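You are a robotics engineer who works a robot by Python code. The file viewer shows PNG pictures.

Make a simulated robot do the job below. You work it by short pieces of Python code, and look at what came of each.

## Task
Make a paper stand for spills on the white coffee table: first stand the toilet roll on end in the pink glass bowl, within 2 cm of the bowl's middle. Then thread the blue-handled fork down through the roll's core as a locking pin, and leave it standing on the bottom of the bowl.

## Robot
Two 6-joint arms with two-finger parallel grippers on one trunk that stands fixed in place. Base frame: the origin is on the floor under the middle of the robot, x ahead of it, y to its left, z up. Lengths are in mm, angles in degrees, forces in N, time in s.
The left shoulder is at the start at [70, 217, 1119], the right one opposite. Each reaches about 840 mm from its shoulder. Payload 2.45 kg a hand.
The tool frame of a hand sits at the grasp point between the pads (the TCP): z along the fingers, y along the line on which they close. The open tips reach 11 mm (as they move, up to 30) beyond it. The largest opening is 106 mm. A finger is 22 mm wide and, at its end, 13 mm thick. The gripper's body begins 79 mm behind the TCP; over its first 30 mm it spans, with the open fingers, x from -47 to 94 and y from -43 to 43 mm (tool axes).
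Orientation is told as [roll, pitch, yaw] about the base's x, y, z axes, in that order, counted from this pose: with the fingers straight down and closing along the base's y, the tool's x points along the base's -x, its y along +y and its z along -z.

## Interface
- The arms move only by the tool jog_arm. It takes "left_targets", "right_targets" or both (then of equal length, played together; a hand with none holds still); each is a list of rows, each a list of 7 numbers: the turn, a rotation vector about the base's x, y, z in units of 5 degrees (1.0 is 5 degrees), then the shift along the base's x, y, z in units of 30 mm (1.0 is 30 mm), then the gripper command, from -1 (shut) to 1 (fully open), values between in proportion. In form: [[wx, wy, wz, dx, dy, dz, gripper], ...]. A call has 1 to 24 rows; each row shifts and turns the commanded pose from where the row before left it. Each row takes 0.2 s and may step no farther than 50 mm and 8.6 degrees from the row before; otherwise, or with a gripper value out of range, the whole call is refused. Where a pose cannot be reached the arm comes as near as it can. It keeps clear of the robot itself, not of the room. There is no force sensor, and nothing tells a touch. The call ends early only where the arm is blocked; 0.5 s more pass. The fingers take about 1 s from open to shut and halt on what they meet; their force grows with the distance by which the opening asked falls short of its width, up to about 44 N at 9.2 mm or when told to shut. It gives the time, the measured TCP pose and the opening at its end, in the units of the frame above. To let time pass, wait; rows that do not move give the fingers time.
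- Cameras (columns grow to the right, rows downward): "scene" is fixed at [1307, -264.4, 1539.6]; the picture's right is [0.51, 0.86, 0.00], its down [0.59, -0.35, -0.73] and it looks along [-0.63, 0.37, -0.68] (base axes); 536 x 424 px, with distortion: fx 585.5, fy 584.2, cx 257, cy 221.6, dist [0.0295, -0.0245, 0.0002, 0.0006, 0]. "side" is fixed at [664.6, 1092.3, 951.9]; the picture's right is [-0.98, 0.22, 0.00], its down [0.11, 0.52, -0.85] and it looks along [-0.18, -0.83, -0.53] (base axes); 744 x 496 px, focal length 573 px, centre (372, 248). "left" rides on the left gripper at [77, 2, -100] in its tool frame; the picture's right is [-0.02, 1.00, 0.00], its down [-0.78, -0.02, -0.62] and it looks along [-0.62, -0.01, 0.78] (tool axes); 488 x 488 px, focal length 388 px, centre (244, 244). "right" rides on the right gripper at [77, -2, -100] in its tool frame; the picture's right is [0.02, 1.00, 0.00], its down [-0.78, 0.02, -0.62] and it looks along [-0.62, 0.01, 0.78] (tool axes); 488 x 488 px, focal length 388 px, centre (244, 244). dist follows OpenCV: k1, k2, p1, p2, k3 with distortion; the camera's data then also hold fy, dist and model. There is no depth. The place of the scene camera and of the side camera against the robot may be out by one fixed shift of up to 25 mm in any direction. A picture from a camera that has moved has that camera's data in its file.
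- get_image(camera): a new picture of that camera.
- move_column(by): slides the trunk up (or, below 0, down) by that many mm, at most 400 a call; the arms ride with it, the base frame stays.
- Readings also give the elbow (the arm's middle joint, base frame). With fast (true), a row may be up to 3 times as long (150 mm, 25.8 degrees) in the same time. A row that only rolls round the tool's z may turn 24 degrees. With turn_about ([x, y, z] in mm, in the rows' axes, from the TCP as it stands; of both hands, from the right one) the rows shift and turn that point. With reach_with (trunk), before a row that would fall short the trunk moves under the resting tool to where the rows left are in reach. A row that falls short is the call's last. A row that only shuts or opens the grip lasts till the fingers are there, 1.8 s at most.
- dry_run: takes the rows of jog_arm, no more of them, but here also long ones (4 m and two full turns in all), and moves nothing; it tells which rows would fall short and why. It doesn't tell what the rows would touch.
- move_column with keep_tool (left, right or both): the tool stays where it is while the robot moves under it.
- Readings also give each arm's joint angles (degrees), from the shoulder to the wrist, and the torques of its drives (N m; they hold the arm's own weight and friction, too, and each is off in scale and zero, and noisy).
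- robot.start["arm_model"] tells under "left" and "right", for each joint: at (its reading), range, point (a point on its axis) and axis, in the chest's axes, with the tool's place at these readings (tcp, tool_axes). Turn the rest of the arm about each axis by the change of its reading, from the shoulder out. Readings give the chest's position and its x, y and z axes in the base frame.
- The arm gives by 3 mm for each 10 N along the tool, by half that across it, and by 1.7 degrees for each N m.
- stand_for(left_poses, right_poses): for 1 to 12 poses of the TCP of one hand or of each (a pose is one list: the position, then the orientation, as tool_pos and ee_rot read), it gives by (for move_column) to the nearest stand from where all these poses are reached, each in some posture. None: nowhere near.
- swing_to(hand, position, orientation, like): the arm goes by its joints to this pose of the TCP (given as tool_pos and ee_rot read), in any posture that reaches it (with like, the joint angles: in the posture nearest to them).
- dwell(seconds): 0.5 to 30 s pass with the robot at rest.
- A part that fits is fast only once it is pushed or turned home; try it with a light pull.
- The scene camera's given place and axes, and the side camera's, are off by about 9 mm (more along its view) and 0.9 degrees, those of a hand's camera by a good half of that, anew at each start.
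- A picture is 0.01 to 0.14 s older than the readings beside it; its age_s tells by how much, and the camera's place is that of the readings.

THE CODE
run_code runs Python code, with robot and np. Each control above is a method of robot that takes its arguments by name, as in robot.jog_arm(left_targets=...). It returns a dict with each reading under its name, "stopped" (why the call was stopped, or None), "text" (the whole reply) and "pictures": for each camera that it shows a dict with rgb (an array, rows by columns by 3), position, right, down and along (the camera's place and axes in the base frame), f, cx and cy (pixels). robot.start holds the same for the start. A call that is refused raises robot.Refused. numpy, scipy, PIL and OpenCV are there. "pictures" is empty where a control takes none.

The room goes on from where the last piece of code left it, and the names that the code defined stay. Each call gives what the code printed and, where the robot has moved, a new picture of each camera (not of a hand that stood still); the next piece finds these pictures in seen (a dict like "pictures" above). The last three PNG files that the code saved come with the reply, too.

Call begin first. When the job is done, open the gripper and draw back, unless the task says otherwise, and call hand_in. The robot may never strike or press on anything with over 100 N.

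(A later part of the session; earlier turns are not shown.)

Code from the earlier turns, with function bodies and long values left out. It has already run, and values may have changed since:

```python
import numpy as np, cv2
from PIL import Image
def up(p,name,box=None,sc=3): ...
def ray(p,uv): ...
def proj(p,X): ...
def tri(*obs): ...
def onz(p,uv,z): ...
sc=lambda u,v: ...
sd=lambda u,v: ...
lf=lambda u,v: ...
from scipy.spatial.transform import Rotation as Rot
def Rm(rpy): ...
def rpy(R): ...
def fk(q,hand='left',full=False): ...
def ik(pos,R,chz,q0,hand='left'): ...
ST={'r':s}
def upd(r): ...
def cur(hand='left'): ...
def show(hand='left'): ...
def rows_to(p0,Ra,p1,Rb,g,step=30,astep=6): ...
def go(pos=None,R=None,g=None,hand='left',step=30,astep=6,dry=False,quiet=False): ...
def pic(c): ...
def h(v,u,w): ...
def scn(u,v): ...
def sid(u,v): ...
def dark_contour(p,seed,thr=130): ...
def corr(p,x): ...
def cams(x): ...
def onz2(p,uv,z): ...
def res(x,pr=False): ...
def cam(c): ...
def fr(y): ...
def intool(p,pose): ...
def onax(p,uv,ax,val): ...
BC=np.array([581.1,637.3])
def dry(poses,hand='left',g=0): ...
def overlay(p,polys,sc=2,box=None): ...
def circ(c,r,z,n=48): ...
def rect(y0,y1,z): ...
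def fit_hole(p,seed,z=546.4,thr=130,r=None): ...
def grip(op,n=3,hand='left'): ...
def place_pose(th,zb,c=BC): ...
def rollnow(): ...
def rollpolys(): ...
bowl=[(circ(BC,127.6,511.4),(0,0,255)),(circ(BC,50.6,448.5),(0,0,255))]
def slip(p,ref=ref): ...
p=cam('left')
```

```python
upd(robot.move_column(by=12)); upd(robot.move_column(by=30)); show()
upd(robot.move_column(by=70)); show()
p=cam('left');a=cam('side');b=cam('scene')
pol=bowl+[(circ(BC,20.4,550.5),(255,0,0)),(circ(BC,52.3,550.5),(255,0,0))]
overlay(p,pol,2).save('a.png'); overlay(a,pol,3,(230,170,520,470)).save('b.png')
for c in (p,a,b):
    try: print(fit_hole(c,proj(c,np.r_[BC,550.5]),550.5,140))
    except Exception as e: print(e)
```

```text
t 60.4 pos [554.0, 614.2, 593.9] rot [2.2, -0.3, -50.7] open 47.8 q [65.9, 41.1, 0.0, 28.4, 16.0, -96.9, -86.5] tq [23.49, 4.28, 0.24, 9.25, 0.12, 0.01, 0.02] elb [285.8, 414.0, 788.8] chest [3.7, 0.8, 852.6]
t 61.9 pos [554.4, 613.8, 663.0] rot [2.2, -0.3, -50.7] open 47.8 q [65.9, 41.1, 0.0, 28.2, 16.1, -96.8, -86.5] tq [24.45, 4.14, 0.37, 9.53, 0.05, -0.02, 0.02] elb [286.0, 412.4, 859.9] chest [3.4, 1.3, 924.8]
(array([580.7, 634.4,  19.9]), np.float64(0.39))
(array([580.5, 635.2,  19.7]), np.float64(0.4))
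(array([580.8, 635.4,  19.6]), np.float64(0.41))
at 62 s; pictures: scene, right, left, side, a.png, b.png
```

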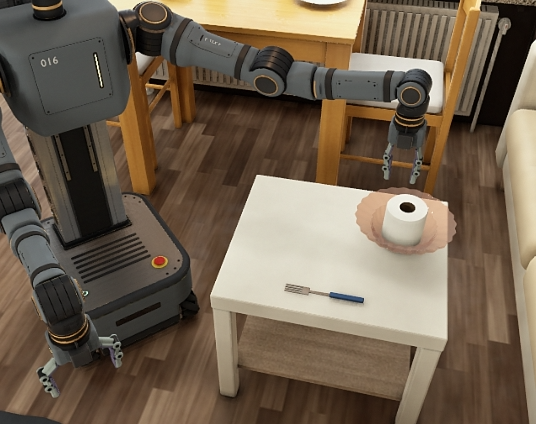

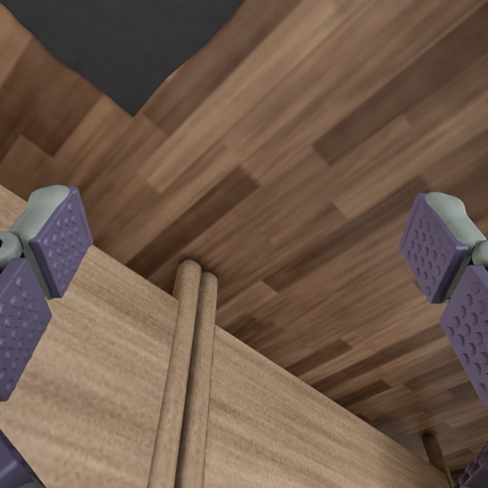

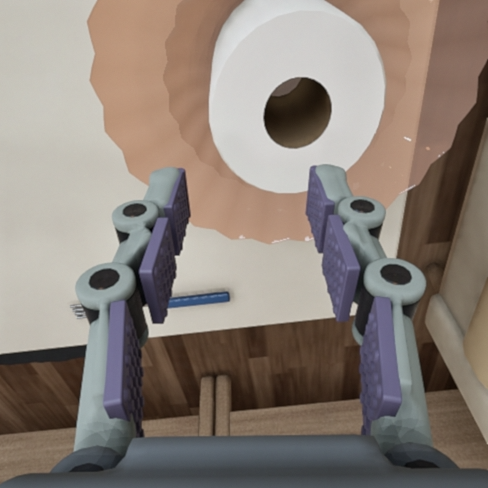

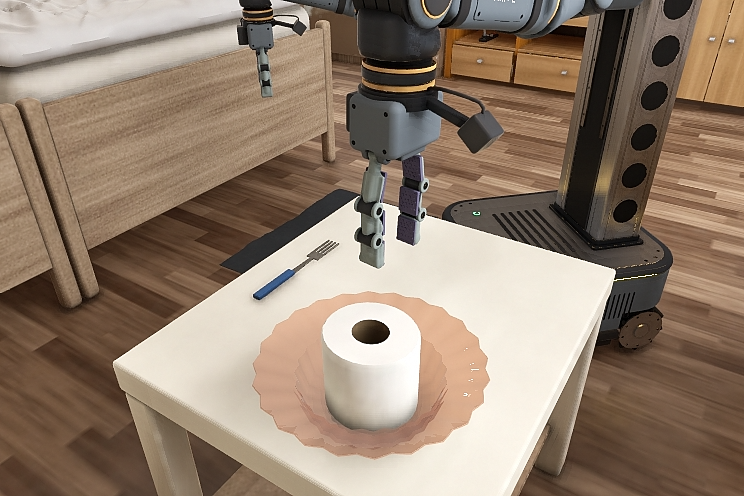

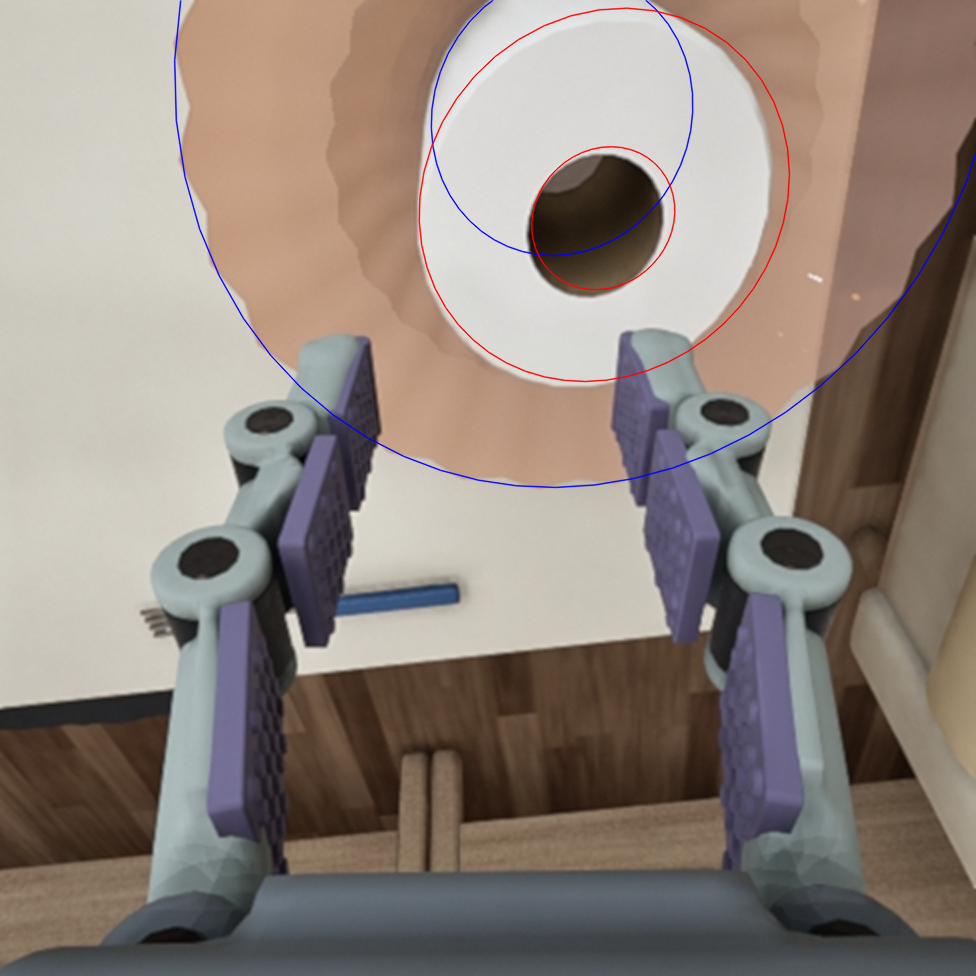

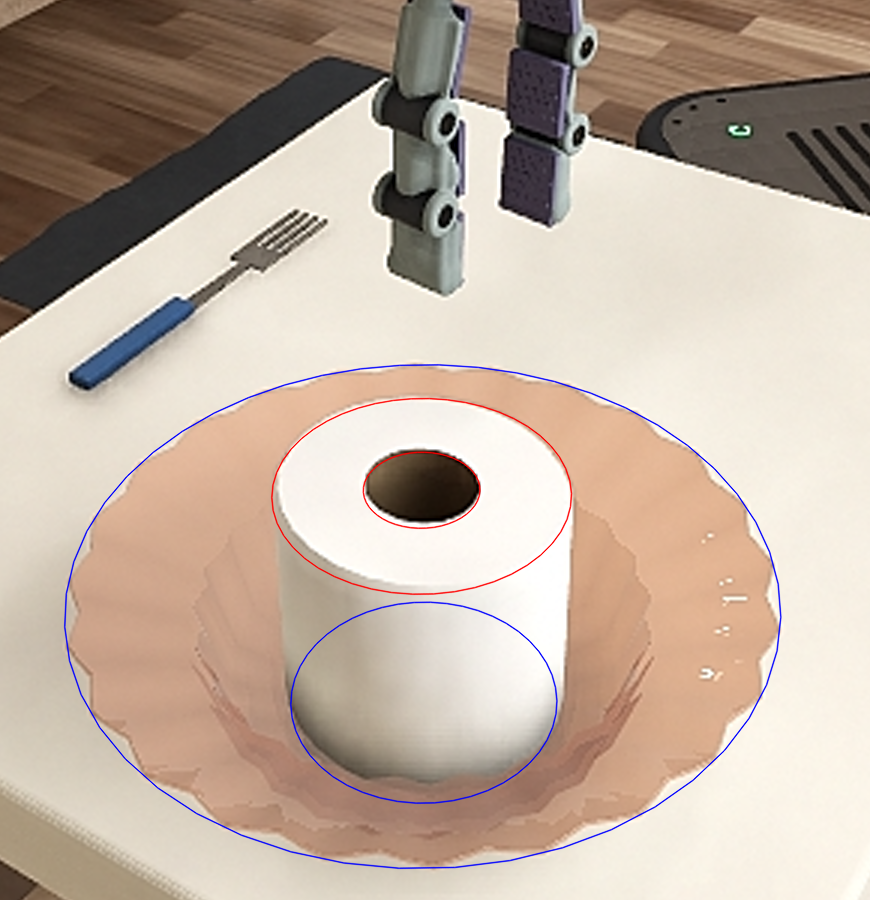

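```python
HOLE=np.array([580.7,635.0,550.5])
FT=np.array([568.6,279.4]); FE=np.array([700.8,411.0]); e=(FE-FT)/np.linalg.norm(FE-FT); e3=np.r_[e,0]; Z=np.array([0,0,1.])
def fork_grasp(th,sg=155,ztip=449.3):
    t=np.radians(th); zt=np.sin(t)*e3-np.cos(t)*Z; xt=np.cos(t)*e3+np.sin(t)*Z
    R=np.array([xt,np.cross(zt,xt),zt]).T
    return np.r_[FT+sg*e,ztip]-29.5*zt,R
q=np.array(ST['r']['left_joint angles'])
for th in (4,6,8):
    p_,R_=fork_grasp(th); print(th,p_.round(1),rpy(R_).round(1),[ik(p_,R_,cz,q) for cz in (730,770)])
def ins_R(az,el):
    a,t=np.radians(az),np.radians(el); d=np.array([np.cos(a),np.sin(a),0])
    zt=np.cos(t)*d+np.sin(t)*Z; xt=-np.sin(t)*d+np.cos(t)*Z
    return np.array([xt,np.cross(zt,xt),zt]).T
def path(p0,Ra,p1,Rb,cz,q0,n=8,pr=True):
    rv=Rot.from_matrix(Rb@Ra.T).as_rotvec(); q=q0
    for f in np.linspace(0,1,n+1):
        q,err=ik(p0+f*(p1-p0),Rot.from_rotvec(rv*f).as_matrix()@Ra,cz,q)
        if pr: print('   ',round(f,2),q,err,'elb',(fk(q,'left',True)[2][3]+[4,1,cz]).round())
    return q
pg_,Rg_=fork_grasp(6); qg,_=ik(pg_,Rg_,745,q)
for az in (70,85):
  for cz in (1000,):
    Ri=ins_R(az,3); pi=np.r_[HOLE[:2],740]-26*Ri[:,2]
    print(az,cz); qq=path(pg_+[0,0,cz-745],Rg_,pi,Ri,cz,qg); path(pi,Ri,pi-[0,0,135],Ri,cz,qq,3)
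```

```text
4 [677.  387.3 478.7] [   0.     4.  -135.1] [(array([  72.4,   15.4,    0. ,   25.9,    2.6,  -95.6, -149.4]), 0.0), (array([  72.1,   15.2,    0. ,   19.4,    2.6,  -88.8, -149.4]), 0.0)]
6 [676.3 386.6 478.6] [   0.     6.  -135.1] [(array([  67.9,   15.4,    0. ,   34.1,    2.7,  -97.7, -148.7]), 0.0), (array([  66.1,   15.1,    0. ,   30.4,    3. ,  -92.2, -148.5]), 0.0)]
8 [675.5 385.9 478.5] [   0.     8.  -135.1] [(array([  64.6,   15.2,    0. ,   40. ,    2.4,  -98.8, -148.1]), 0.0), (array([  62.3,   15. ,    0. ,   37.1,    2.7,  -93.6, -147.7]), 0.0)]
70 1000
    0.0 [  67.    15.3    0.    33.1    2.9  -95.8 -148.6] 0.0 elb [347. 295. 917.]
    0.12 [  54.2   16.8    0.    54.8   -1.4  -97.6 -145.7] 0.0 elb [319. 303. 859.]
    0.25 [  45.2   18.2    0.    67.5   -7.1  -94.7 -143. ] 0.0 elb [293. 310. 824.]
    0.38 [  37.5   19.7    0.    76.   -13.6  -89.6 -139.4] 0.0 elb [265. 317. 797.]
    0.5 [  30.7   21.2    0.    81.3  -21.   -83.1 -134.3] 0.0 elb [238. 324. 778.]
    0.62 [  24.8   22.7    0.    83.4  -29.9  -76.  -127. ] 0.0 elb [213. 331. 765.]
    0.75 [  20.3   24.1    0.    82.5  -40.6  -69.3 -117. ] 0.0 elb [193. 338. 757.]
    0.88 [  17.7   25.2    0.    78.2  -53.6  -64.1 -104. ] 0.0 elb [181. 343. 754.]
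    1.0 [ 17.6  25.9   0.   70.2 -68.8 -61.5 -88.2] 0.0 elb [180. 347. 755.]
    0.0 [ 17.6  25.9   0.   70.2 -68.8 -61.5 -88.2] 0.0 elb [180. 347. 755.]
    0.33 [ 19.4  23.2   0.   60.5 -76.1 -59.5 -79.1] 0.0 elb [190. 334. 753.]
    0.67 [ 23.4  20.6   0.   47.1 -84.8 -58.2 -68. ] 0.0 elb [209. 321. 758.]
    1.0 [ 35.   18.1   0.   20.2 -99.3 -58.8 -49.3] 0.0 elb [258. 309. 787.]
85 1000
    0.0 [  67.    15.3    0.    33.1    2.9  -95.8 -148.6] 0.0 elb [347. 295. 917.]
    0.12 [  55.8   16.     0.    52.1   -3.5  -97.7 -144.6] 0.0 elb [324. 299. 866.]
    0.25 [  48.1   16.4    0.    62.9  -11.6  -95.6 -141. ] 0.0 elb [303. 301. 833.]
    0.38 [  41.8   16.7    0.    69.6  -20.5  -91.5 -136.7] 0.0 elb [283. 302. 809.]
    0.5 [  36.6   17.     0.    72.8  -30.2  -86.4 -131. ] 0.0 elb [265. 304. 791.]
    0.62 [  32.7   17.4    0.    72.9  -40.7  -81.  -123.2] 0.0 elb [250. 306. 779.]
    0.75 [  30.3   18.     0.    69.6  -52.2  -76.3 -112.9] 0.0 elb [240. 309. 772.]
    0.88 [ 30.1  18.7   0.   62.4 -64.7 -73.3 -99.8] 0.0 elb [238. 312. 773.]
    1.0 [ 33.2  19.5   0.   49.9 -78.3 -72.9 -83.9] 0.0 elb [250. 316. 783.]
    0.0 [ 33.2  19.5   0.   49.9 -78.3 -72.9 -83.9] 0.0 elb [250. 316. 783.]
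    0.33 [ 37.8  17.7   0.   34.7 -84.1 -71.6 -72.6] 0.0 elb [268. 307. 796.]
    0.67 [ 47.2  16.3   0.   10.9 -92.1 -70.3 -57.1] 9.4 elb [301. 300. 829.]
    1.0 [ 44.   15.9   0.   10.9 -92.1 -68.6 -53.9] 31.6 elb [291. 298. 816.]
at 62 s; pictures: none, as the robot has not moved
```

```python
go(pg_+[0,0,185],Rg_,g=38/53-1,step=25,astep=7)
upd(robot.move_column(by=-135)); show()
go(pg_+[0,0,50],Rg_)
n3=np.cross(Z,e3)
def hbox(z,w=7,s0=108,s1=186.5): return np.array([np.r_[FT+s_*e,z]+k*w*n3 for s_,k in((s0,1),(s1,1),(s1,-1),(s0,-1),(s0,1))])
def tiprect(y0,y1,z,zt=29.5):
    t,R=cur(); P=np.array([t+R@[x,y,zt] for x,y in((11,y0),(11,y1),(-11,y1),(-11,y0),(11,y0))]); P[:,2]=z; return P
p=cam('left'); PF1=p
overlay(p,[(hbox(455),(255,0,0)),(tiprect(19,32,447),(0,255,0)),(tiprect(-19,-32,447),(0,255,0))],4,(130,0,360,300)).save('a.png')
```

```text
t 65.8 pos [675.9, 386.6, 664.3] rot [0.2, 6.0, -135.0] open 37.5 q [66.5, 15.6, 0.0, 36.1, 3.3, -97.8, -148.4] tq [30.15, 1.85, 0.57, 9.49, 0.0, 0.21, -0.03] elb [345.6, 298.0, 837.1] chest [5.2, 0.8, 924.0]
t 68.0 pos [677.6, 386.6, 529.8] rot [0.2, 6.1, -135.0] open 37.5 q [66.3, 15.5, 0.0, 35.6, 3.3, -97.1, -148.4] tq [28.97, 1.23, 0.35, 9.83, -0.01, 0.17, 0.04] elb [346.6, 295.2, 708.6] chest [2.5, 0.7, 795.0]
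t 68.6 pos [675.5, 387.9, 527.2] rot [0.2, 6.1, -135.0] open 37.5 q [65.6, 15.6, 0.0, 36.6, 3.5, -97.4, -148.4] tq [29.41, 1.78, 0.45, 10.32, 0.06, 0.08, -0.02] elb [343.8, 296.2, 704.2] chest [2.4, 0.7, 795.0]
at 69 s; pictures: scene, right, left, side, a.png
```

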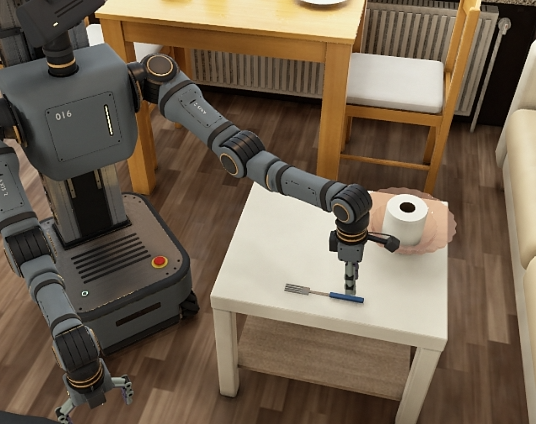

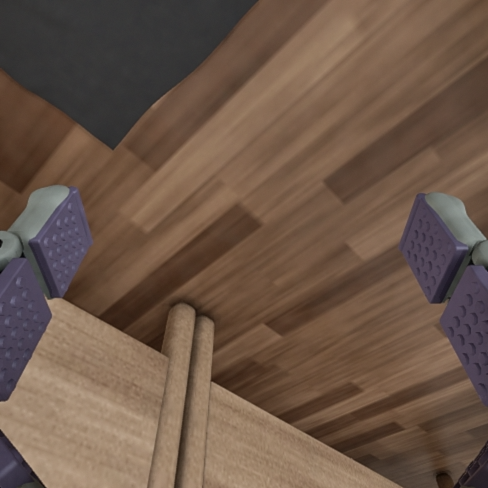

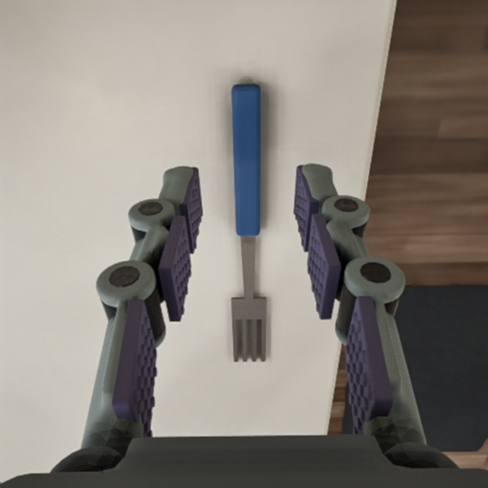

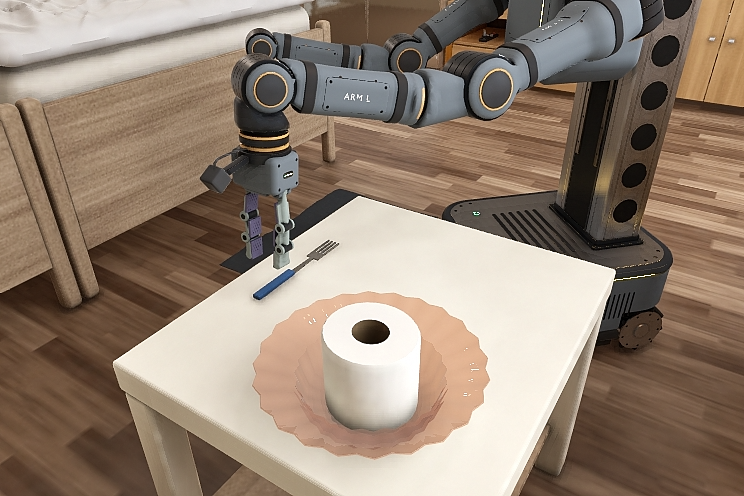

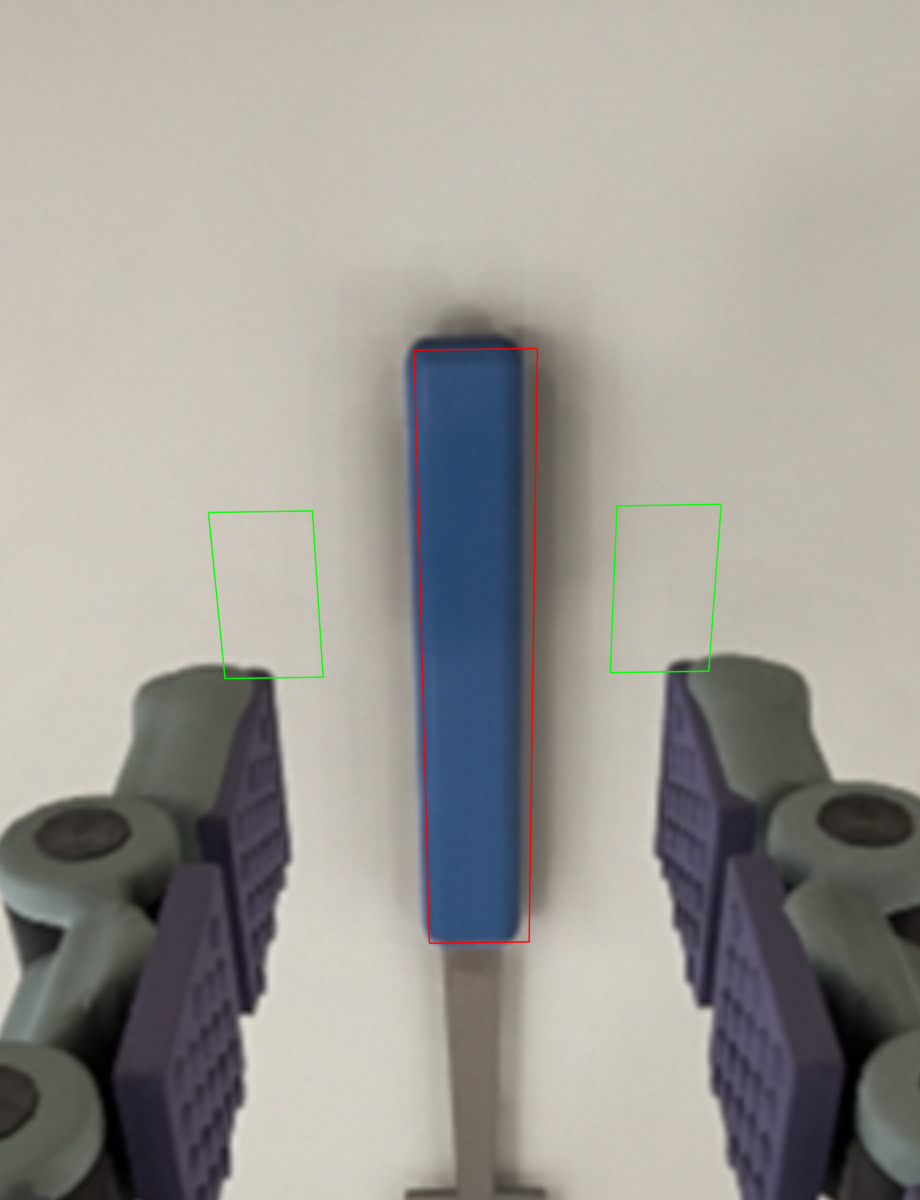

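```python
upd(robot.move_column(by=-38)); show()
upd(robot.move_column(by=-6)); show()
dz=478.5-cur()[0][2]; print(dz)
upd(robot.move_column(by=float(np.clip(dz,-6,-1)))); show()
p=cam('left'); PF2=p
overlay(p,[(hbox(455),(255,0,0)),(tiprect(19,32,447),(0,255,0)),(tiprect(-19,-32,447),(0,255,0))],4,(130,40,360,330)).save('a.png')
up(cam('side'),'b.png',(230,220,350,320),8); up(cam('scene'),'c.png',(300,250,400,320),8)
```

```text
t 69.9 pos [674.0, 386.8, 490.1] rot [0.2, 6.1, -135.0] open 37.5 q [65.7, 15.6, 0.0, 37.0, 3.5, -97.9, -148.3] tq [29.18, 1.76, 0.5, 9.39, 0.03, 0.19, 0.03] elb [341.2, 297.1, 660.6] chest [4.2, -0.5, 753.7]
t 70.7 pos [674.9, 388.3, 483.9] rot [0.2, 6.1, -135.0] open 37.5 q [65.7, 15.6, 0.0, 36.9, 3.5, -97.7, -148.3] tq [28.82, 1.82, 0.44, 10.05, 0.05, 0.17, 0.0] elb [343.8, 298.9, 658.8] chest [3.4, 0.7, 747.9]
-5.399999999999977
t 71.5 pos [674.2, 386.2, 481.1] rot [0.1, 6.0, -135.0] open 37.5 q [66.1, 15.6, 0.0, 36.6, 3.3, -98.1, -148.4] tq [26.6, 1.17, 0.45, 8.0, 0.06, 0.26, 0.0] elb [342.5, 296.6, 651.9] chest [3.6, 0.9, 740.7]
at 72 s; pictures: scene, right, left, side, a.png, b.png, c.png
```

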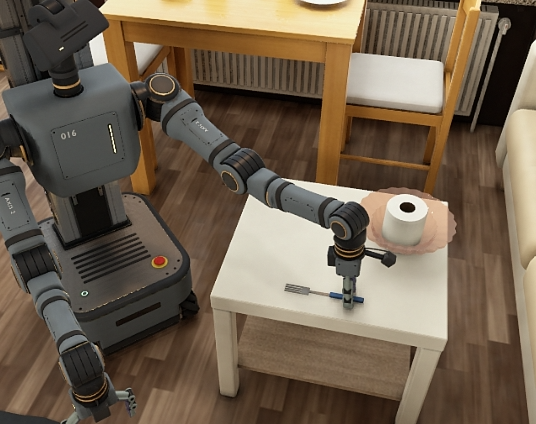

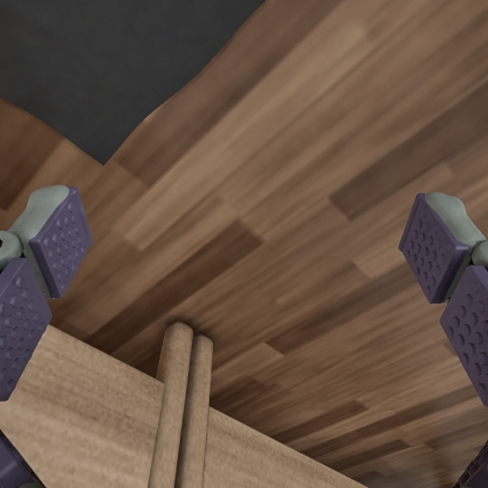

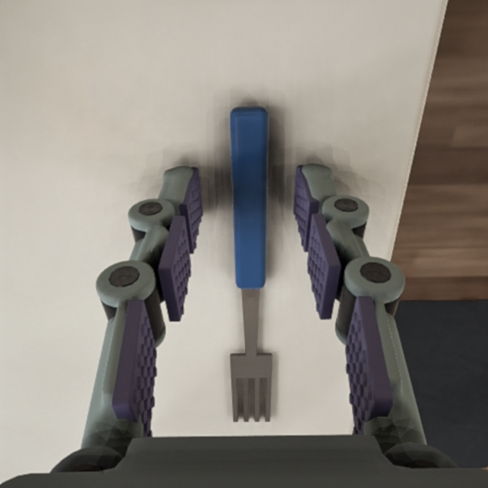

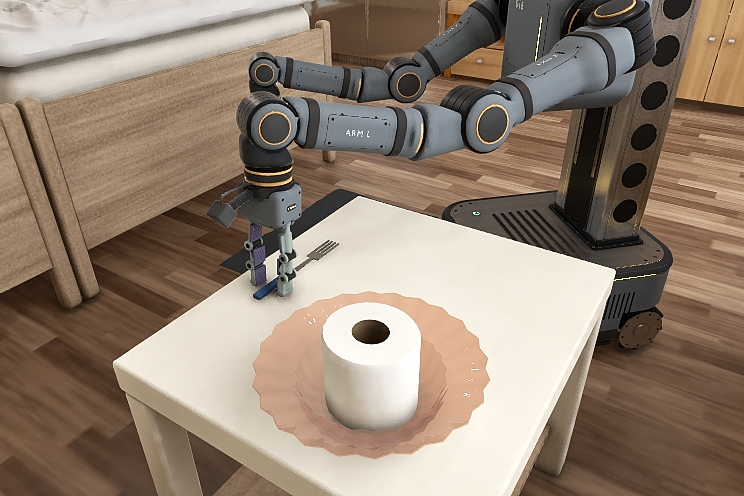

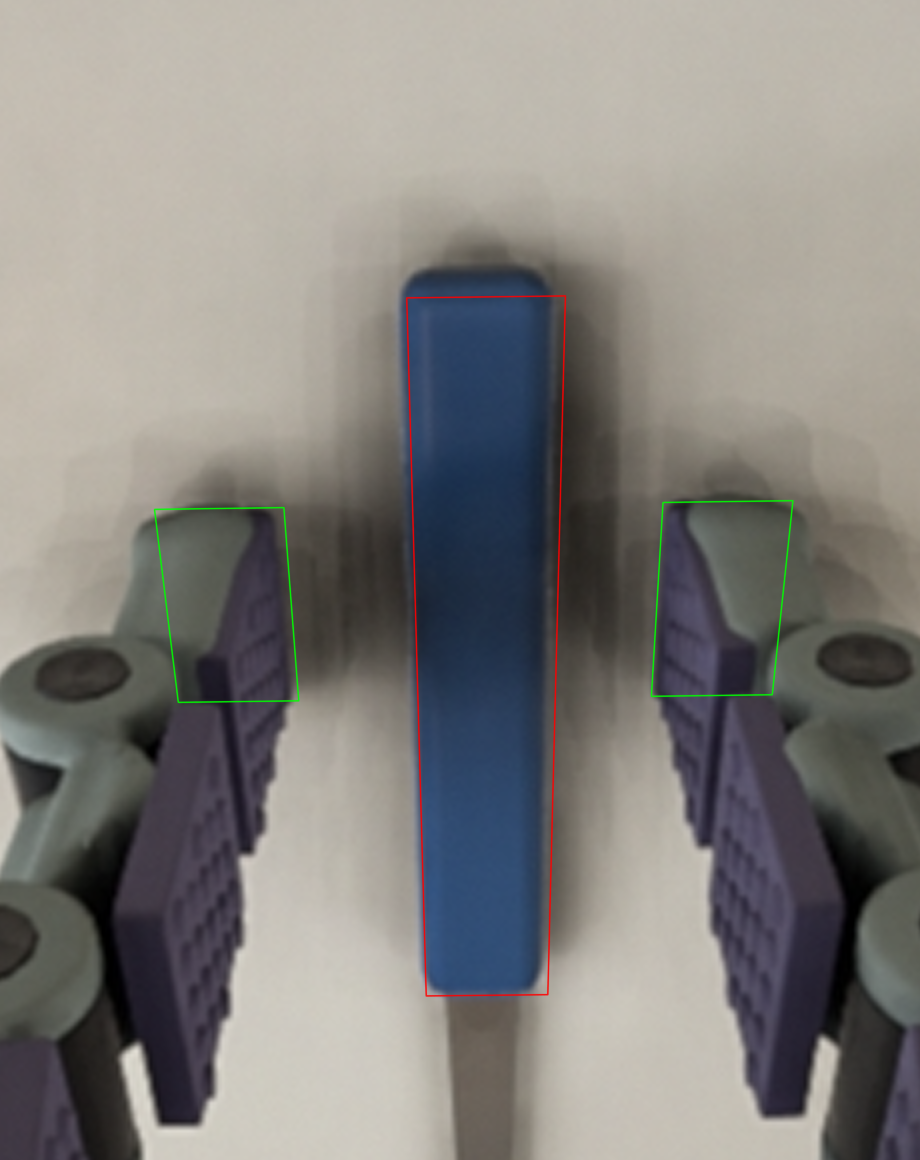

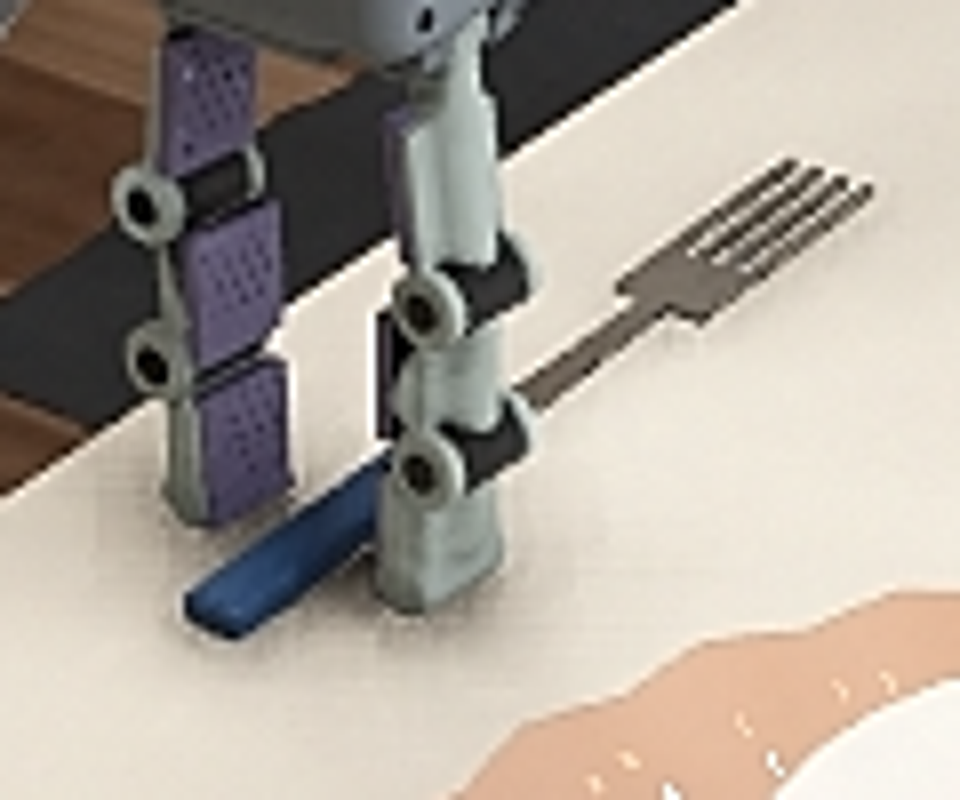

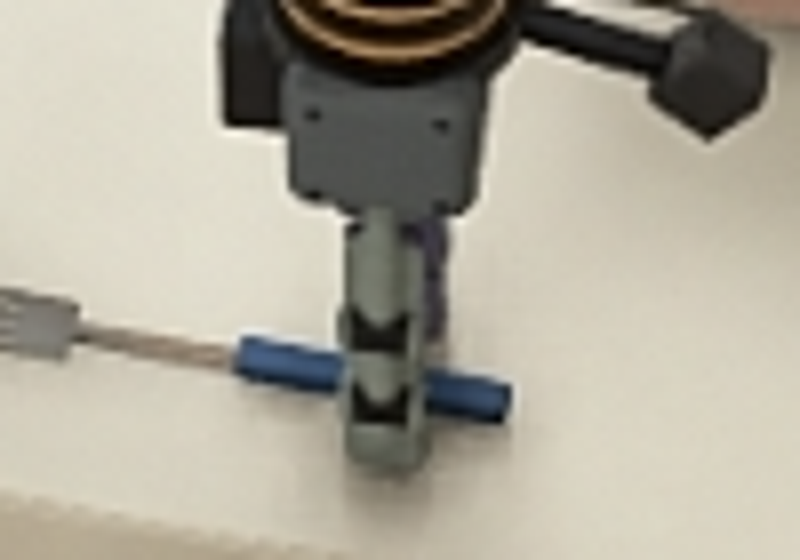

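```python
upd(robot.move_column(by=3)); show()
grip(20,2); grip(6,3)
pA=cam('left'); TA=cur()
upd(robot.move_column(by=20)); show()
pB=cam('left')
a=cv2.resize(pA['rgb'][80:440,170:330],None,fx=3,fy=3,interpolation=cv2.INTER_CUBIC);b=cv2.resize(pB['rgb'][80:440,170:330],None,fx=3,fy=3,interpolation=cv2.INTER_CUBIC)
Image.fromarray(np.hstack([a,b])).save('a.png')
up(cam('side'),'b.png',(230,200,350,320),8); up(cam('scene'),'c.png',(270,250,400,320),8)
```

```text
t 72.3 pos [674.2, 386.3, 481.5] rot [0.1, 6.0, -135.0] open 37.5 q [65.9, 15.6, 0.0, 36.7, 3.4, -97.9, -148.4] tq [29.12, 1.96, 0.56, 10.21, 0.05, 0.11, 0.02] elb [345.4, 296.4, 652.3] chest [3.8, -0.4, 743.6]
t 73.3 pos [674.1, 386.9, 482.1] rot [0.1, 5.9, -135.0] open 19.7 q [66.1, 15.6, 0.0, 36.5, 3.4, -98.0, -148.4] tq [29.72, 1.57, 0.39, 9.56, 0.01, 0.14, 0.06] elb [344.8, 296.6, 653.3] chest [3.8, -0.4, 743.6]
t 74.5 pos [674.1, 387.1, 481.6] rot [0.1, 5.9, -135.0] open 13.9 q [66.2, 15.6, 0.0, 36.2, 3.4, -97.9, -148.5] tq [30.03, 1.94, 0.31, 9.22, 0.04, 0.11, 0.0] elb [346.7, 294.6, 654.8] chest [3.8, -0.4, 743.6]
t 75.6 pos [675.5, 387.2, 501.1] rot [0.1, 5.9, -135.0] open 13.9 q [66.1, 15.6, 0.0, 36.5, 3.3, -98.0, -148.4] tq [29.35, 1.91, 0.53, 9.94, 0.09, 0.06, -0.02] elb [344.0, 298.5, 675.6] chest [3.1, -0.5, 763.5]
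at 76 s; pictures: scene, right, left, side, a.png, b.png, c.png
```

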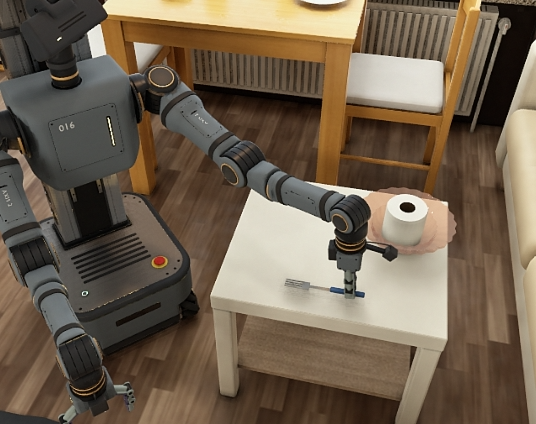

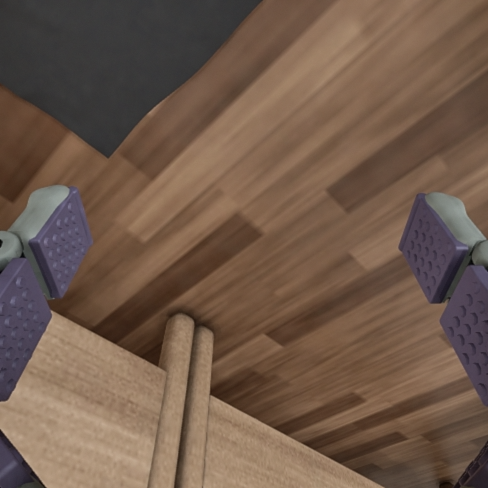

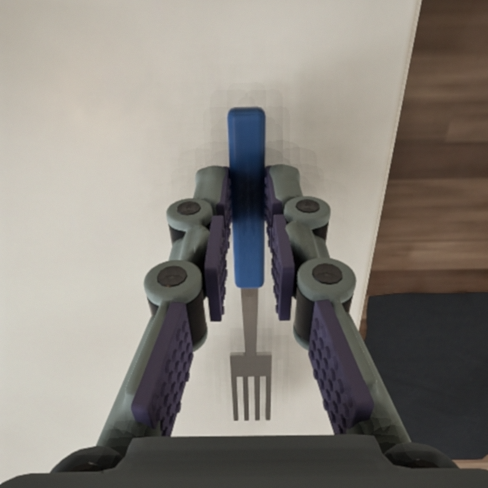

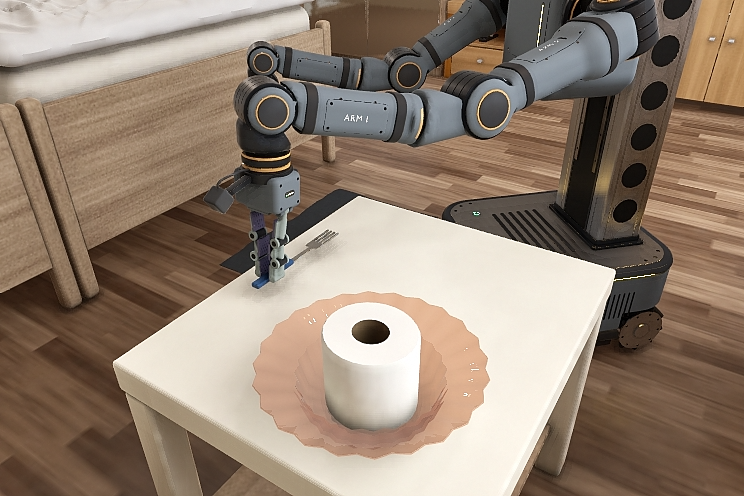

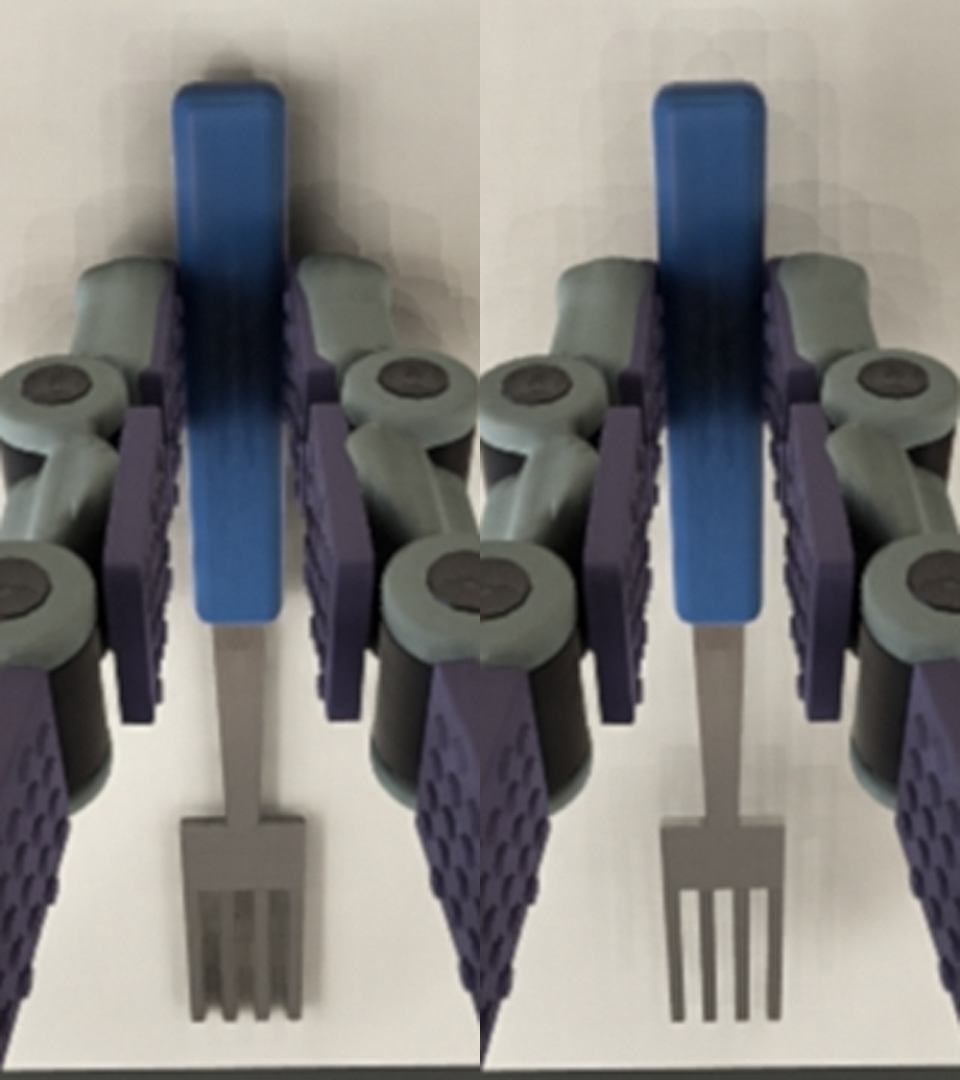

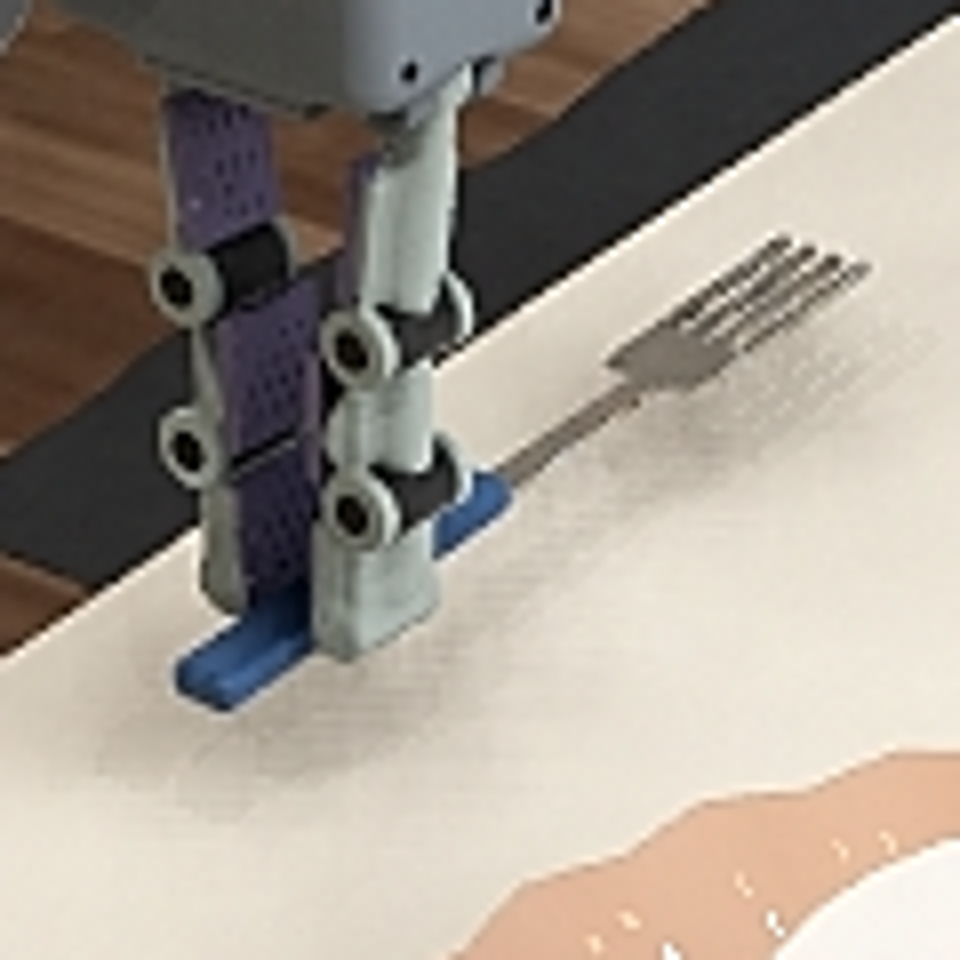

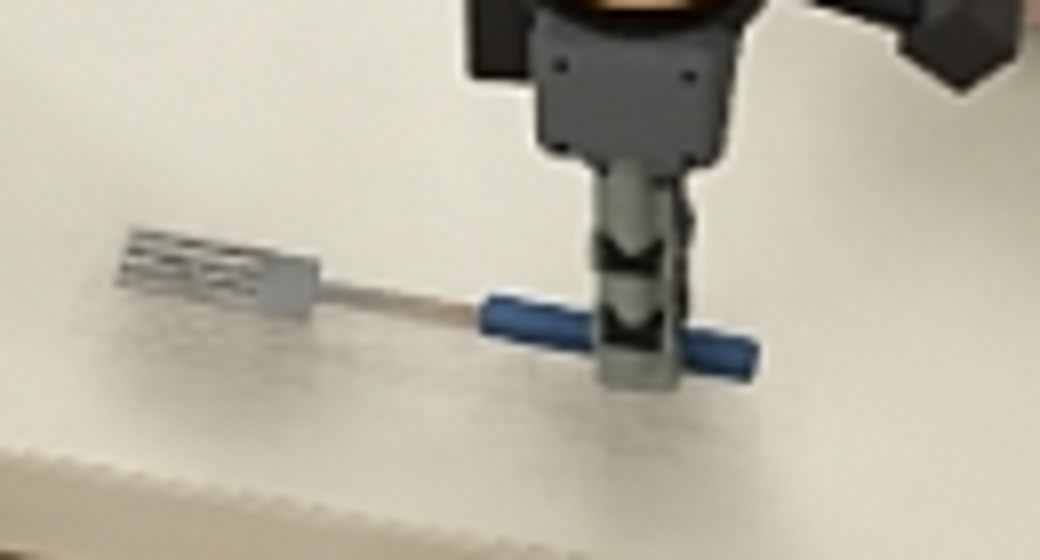

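```python
tipW=onz2(pA,(170+246/3,80+1020/3),450.5); 
TIP=TA[1].T@(tipW-TA[0]); END=TA[1].T@(np.r_[FE,453]-TA[0]); print(tipW.round(1),TIP.round(1),END.round(1))
upd(robot.move_column(by=225)); show()
Ri=ins_R(70,4); print('fork dir',(Ri@(TIP-END)/np.linalg.norm(TIP-END)).round(3))
pi=HOLE+[0,0,42]-Ri@TIP; print(pi)
t,R=cur(); rv=Rot.from_matrix(Ri@R.T).as_rotvec()
for f in np.linspace(0,1,7): print((t+f*(pi-t)+Rot.from_rotvec(rv*f).as_matrix()@R@TIP).round())
go(pi,Ri,dry=True,astep=5)
```

```text
[567.6 276.6 450.5] [-155.8    2.8   15.2] [32.7  1.9 32.1]
t 79.2 pos [675.4, 387.6, 724.7] rot [0.1, 5.7, -135.1] open 13.9 q [65.9, 15.6, 0.0, 36.6, 3.4, -98.0, -148.4] tq [30.55, 1.59, 0.52, 9.66, -0.02, 0.15, -0.01] elb [344.7, 298.2, 898.5] chest [4.0, 0.5, 988.1]
fork dir [-0.003 -0.02  -1.   ]
[569.21835526 611.50959774 746.87676753]
[569. 277. 694.]
[564. 320. 660.]
[564. 371. 630.]
[567. 429. 607.]
[572. 494. 592.]
[577. 564. 587.]
[581. 635. 592.]
every row is in reach
at 79 s; pictures: scene, right, left, side
```

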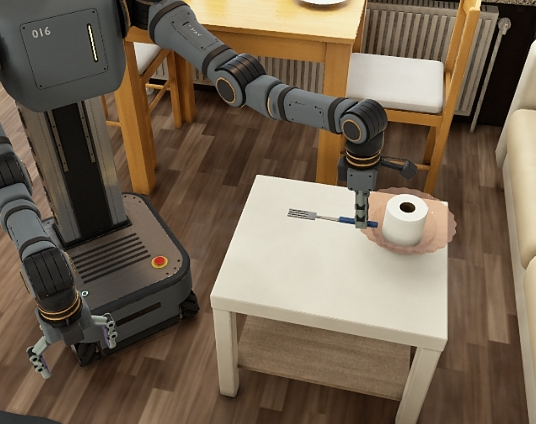

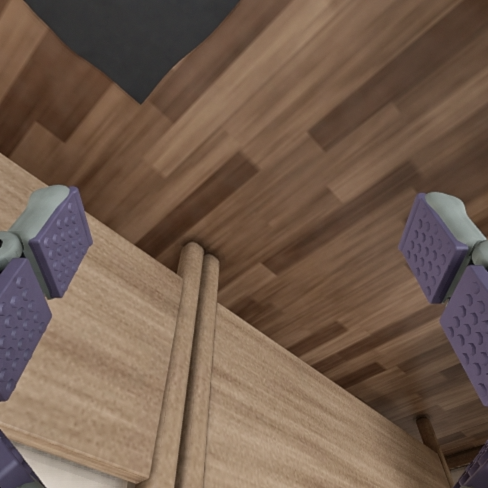

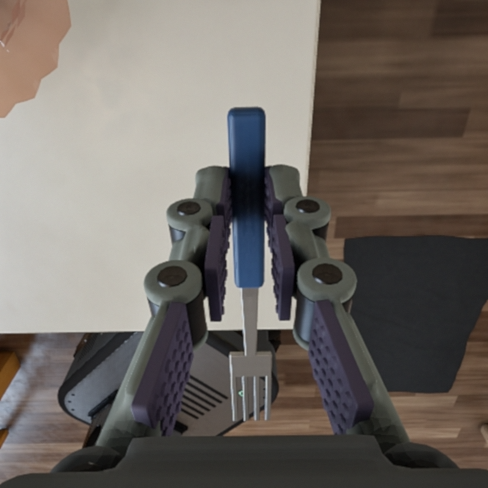

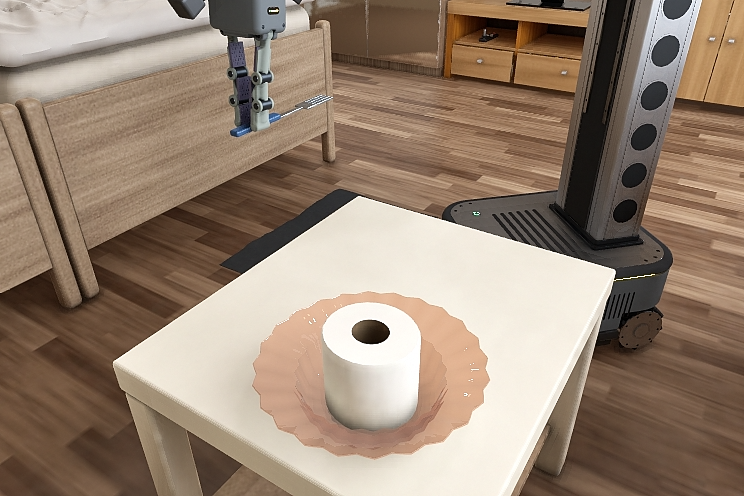

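```python
go(pi+[0,0,15],Ri,astep=4.2)
go(pi,Ri)
def forkline():
    t,R=cur(); return np.array([t+R@TIP,t+R@END])
def views(box_side=(290,120,470,400),box_scene=(350,120,470,270)):
    fl=forkline(); print('tip',fl[0].round(1),'end',fl[1].round(1))
    pol=[(circ(HOLE,19.8,550.5),(255,0,0)),(fl,(0,255,0))]
    a,b,p=cam('side'),cam('scene'),cam('left')
    overlay(a,pol,4,box_side).save('a.png'); overlay(b,pol,7,box_scene).save('b.png'); overlay(p,pol[:1],3,(120,80,380,450)).save('c.png')
    return a,b,p
a,b,p=views()
```

```text
t 84.0 pos [569.3, 610.7, 763.9] rot [178.7, 85.5, 68.9] open 13.9 q [16.6, 28.4, 0.0, 76.8, -65.5, -63.6, -92.9] tq [19.59, 6.35, 0.33, 9.2, -0.92, 0.07, 0.04] elb [177.2, 355.6, 748.9] chest [3.2, 1.3, 988.7]
t 85.4 pos [569.0, 614.6, 746.1] rot [-179.3, 86.0, 70.8] open 13.9 q [16.8, 27.8, 0.0, 74.1, -66.7, -62.6, -90.7] tq [19.52, 6.18, 0.58, 9.96, -0.89, 0.0, -0.03] elb [174.4, 357.5, 747.2] chest [3.1, 1.3, 988.7]
tip [580.3 638.2 591.7] end [581.  641.9 780.9]
at 85 s; pictures: scene, left, side, a.png, b.png, c.png
```

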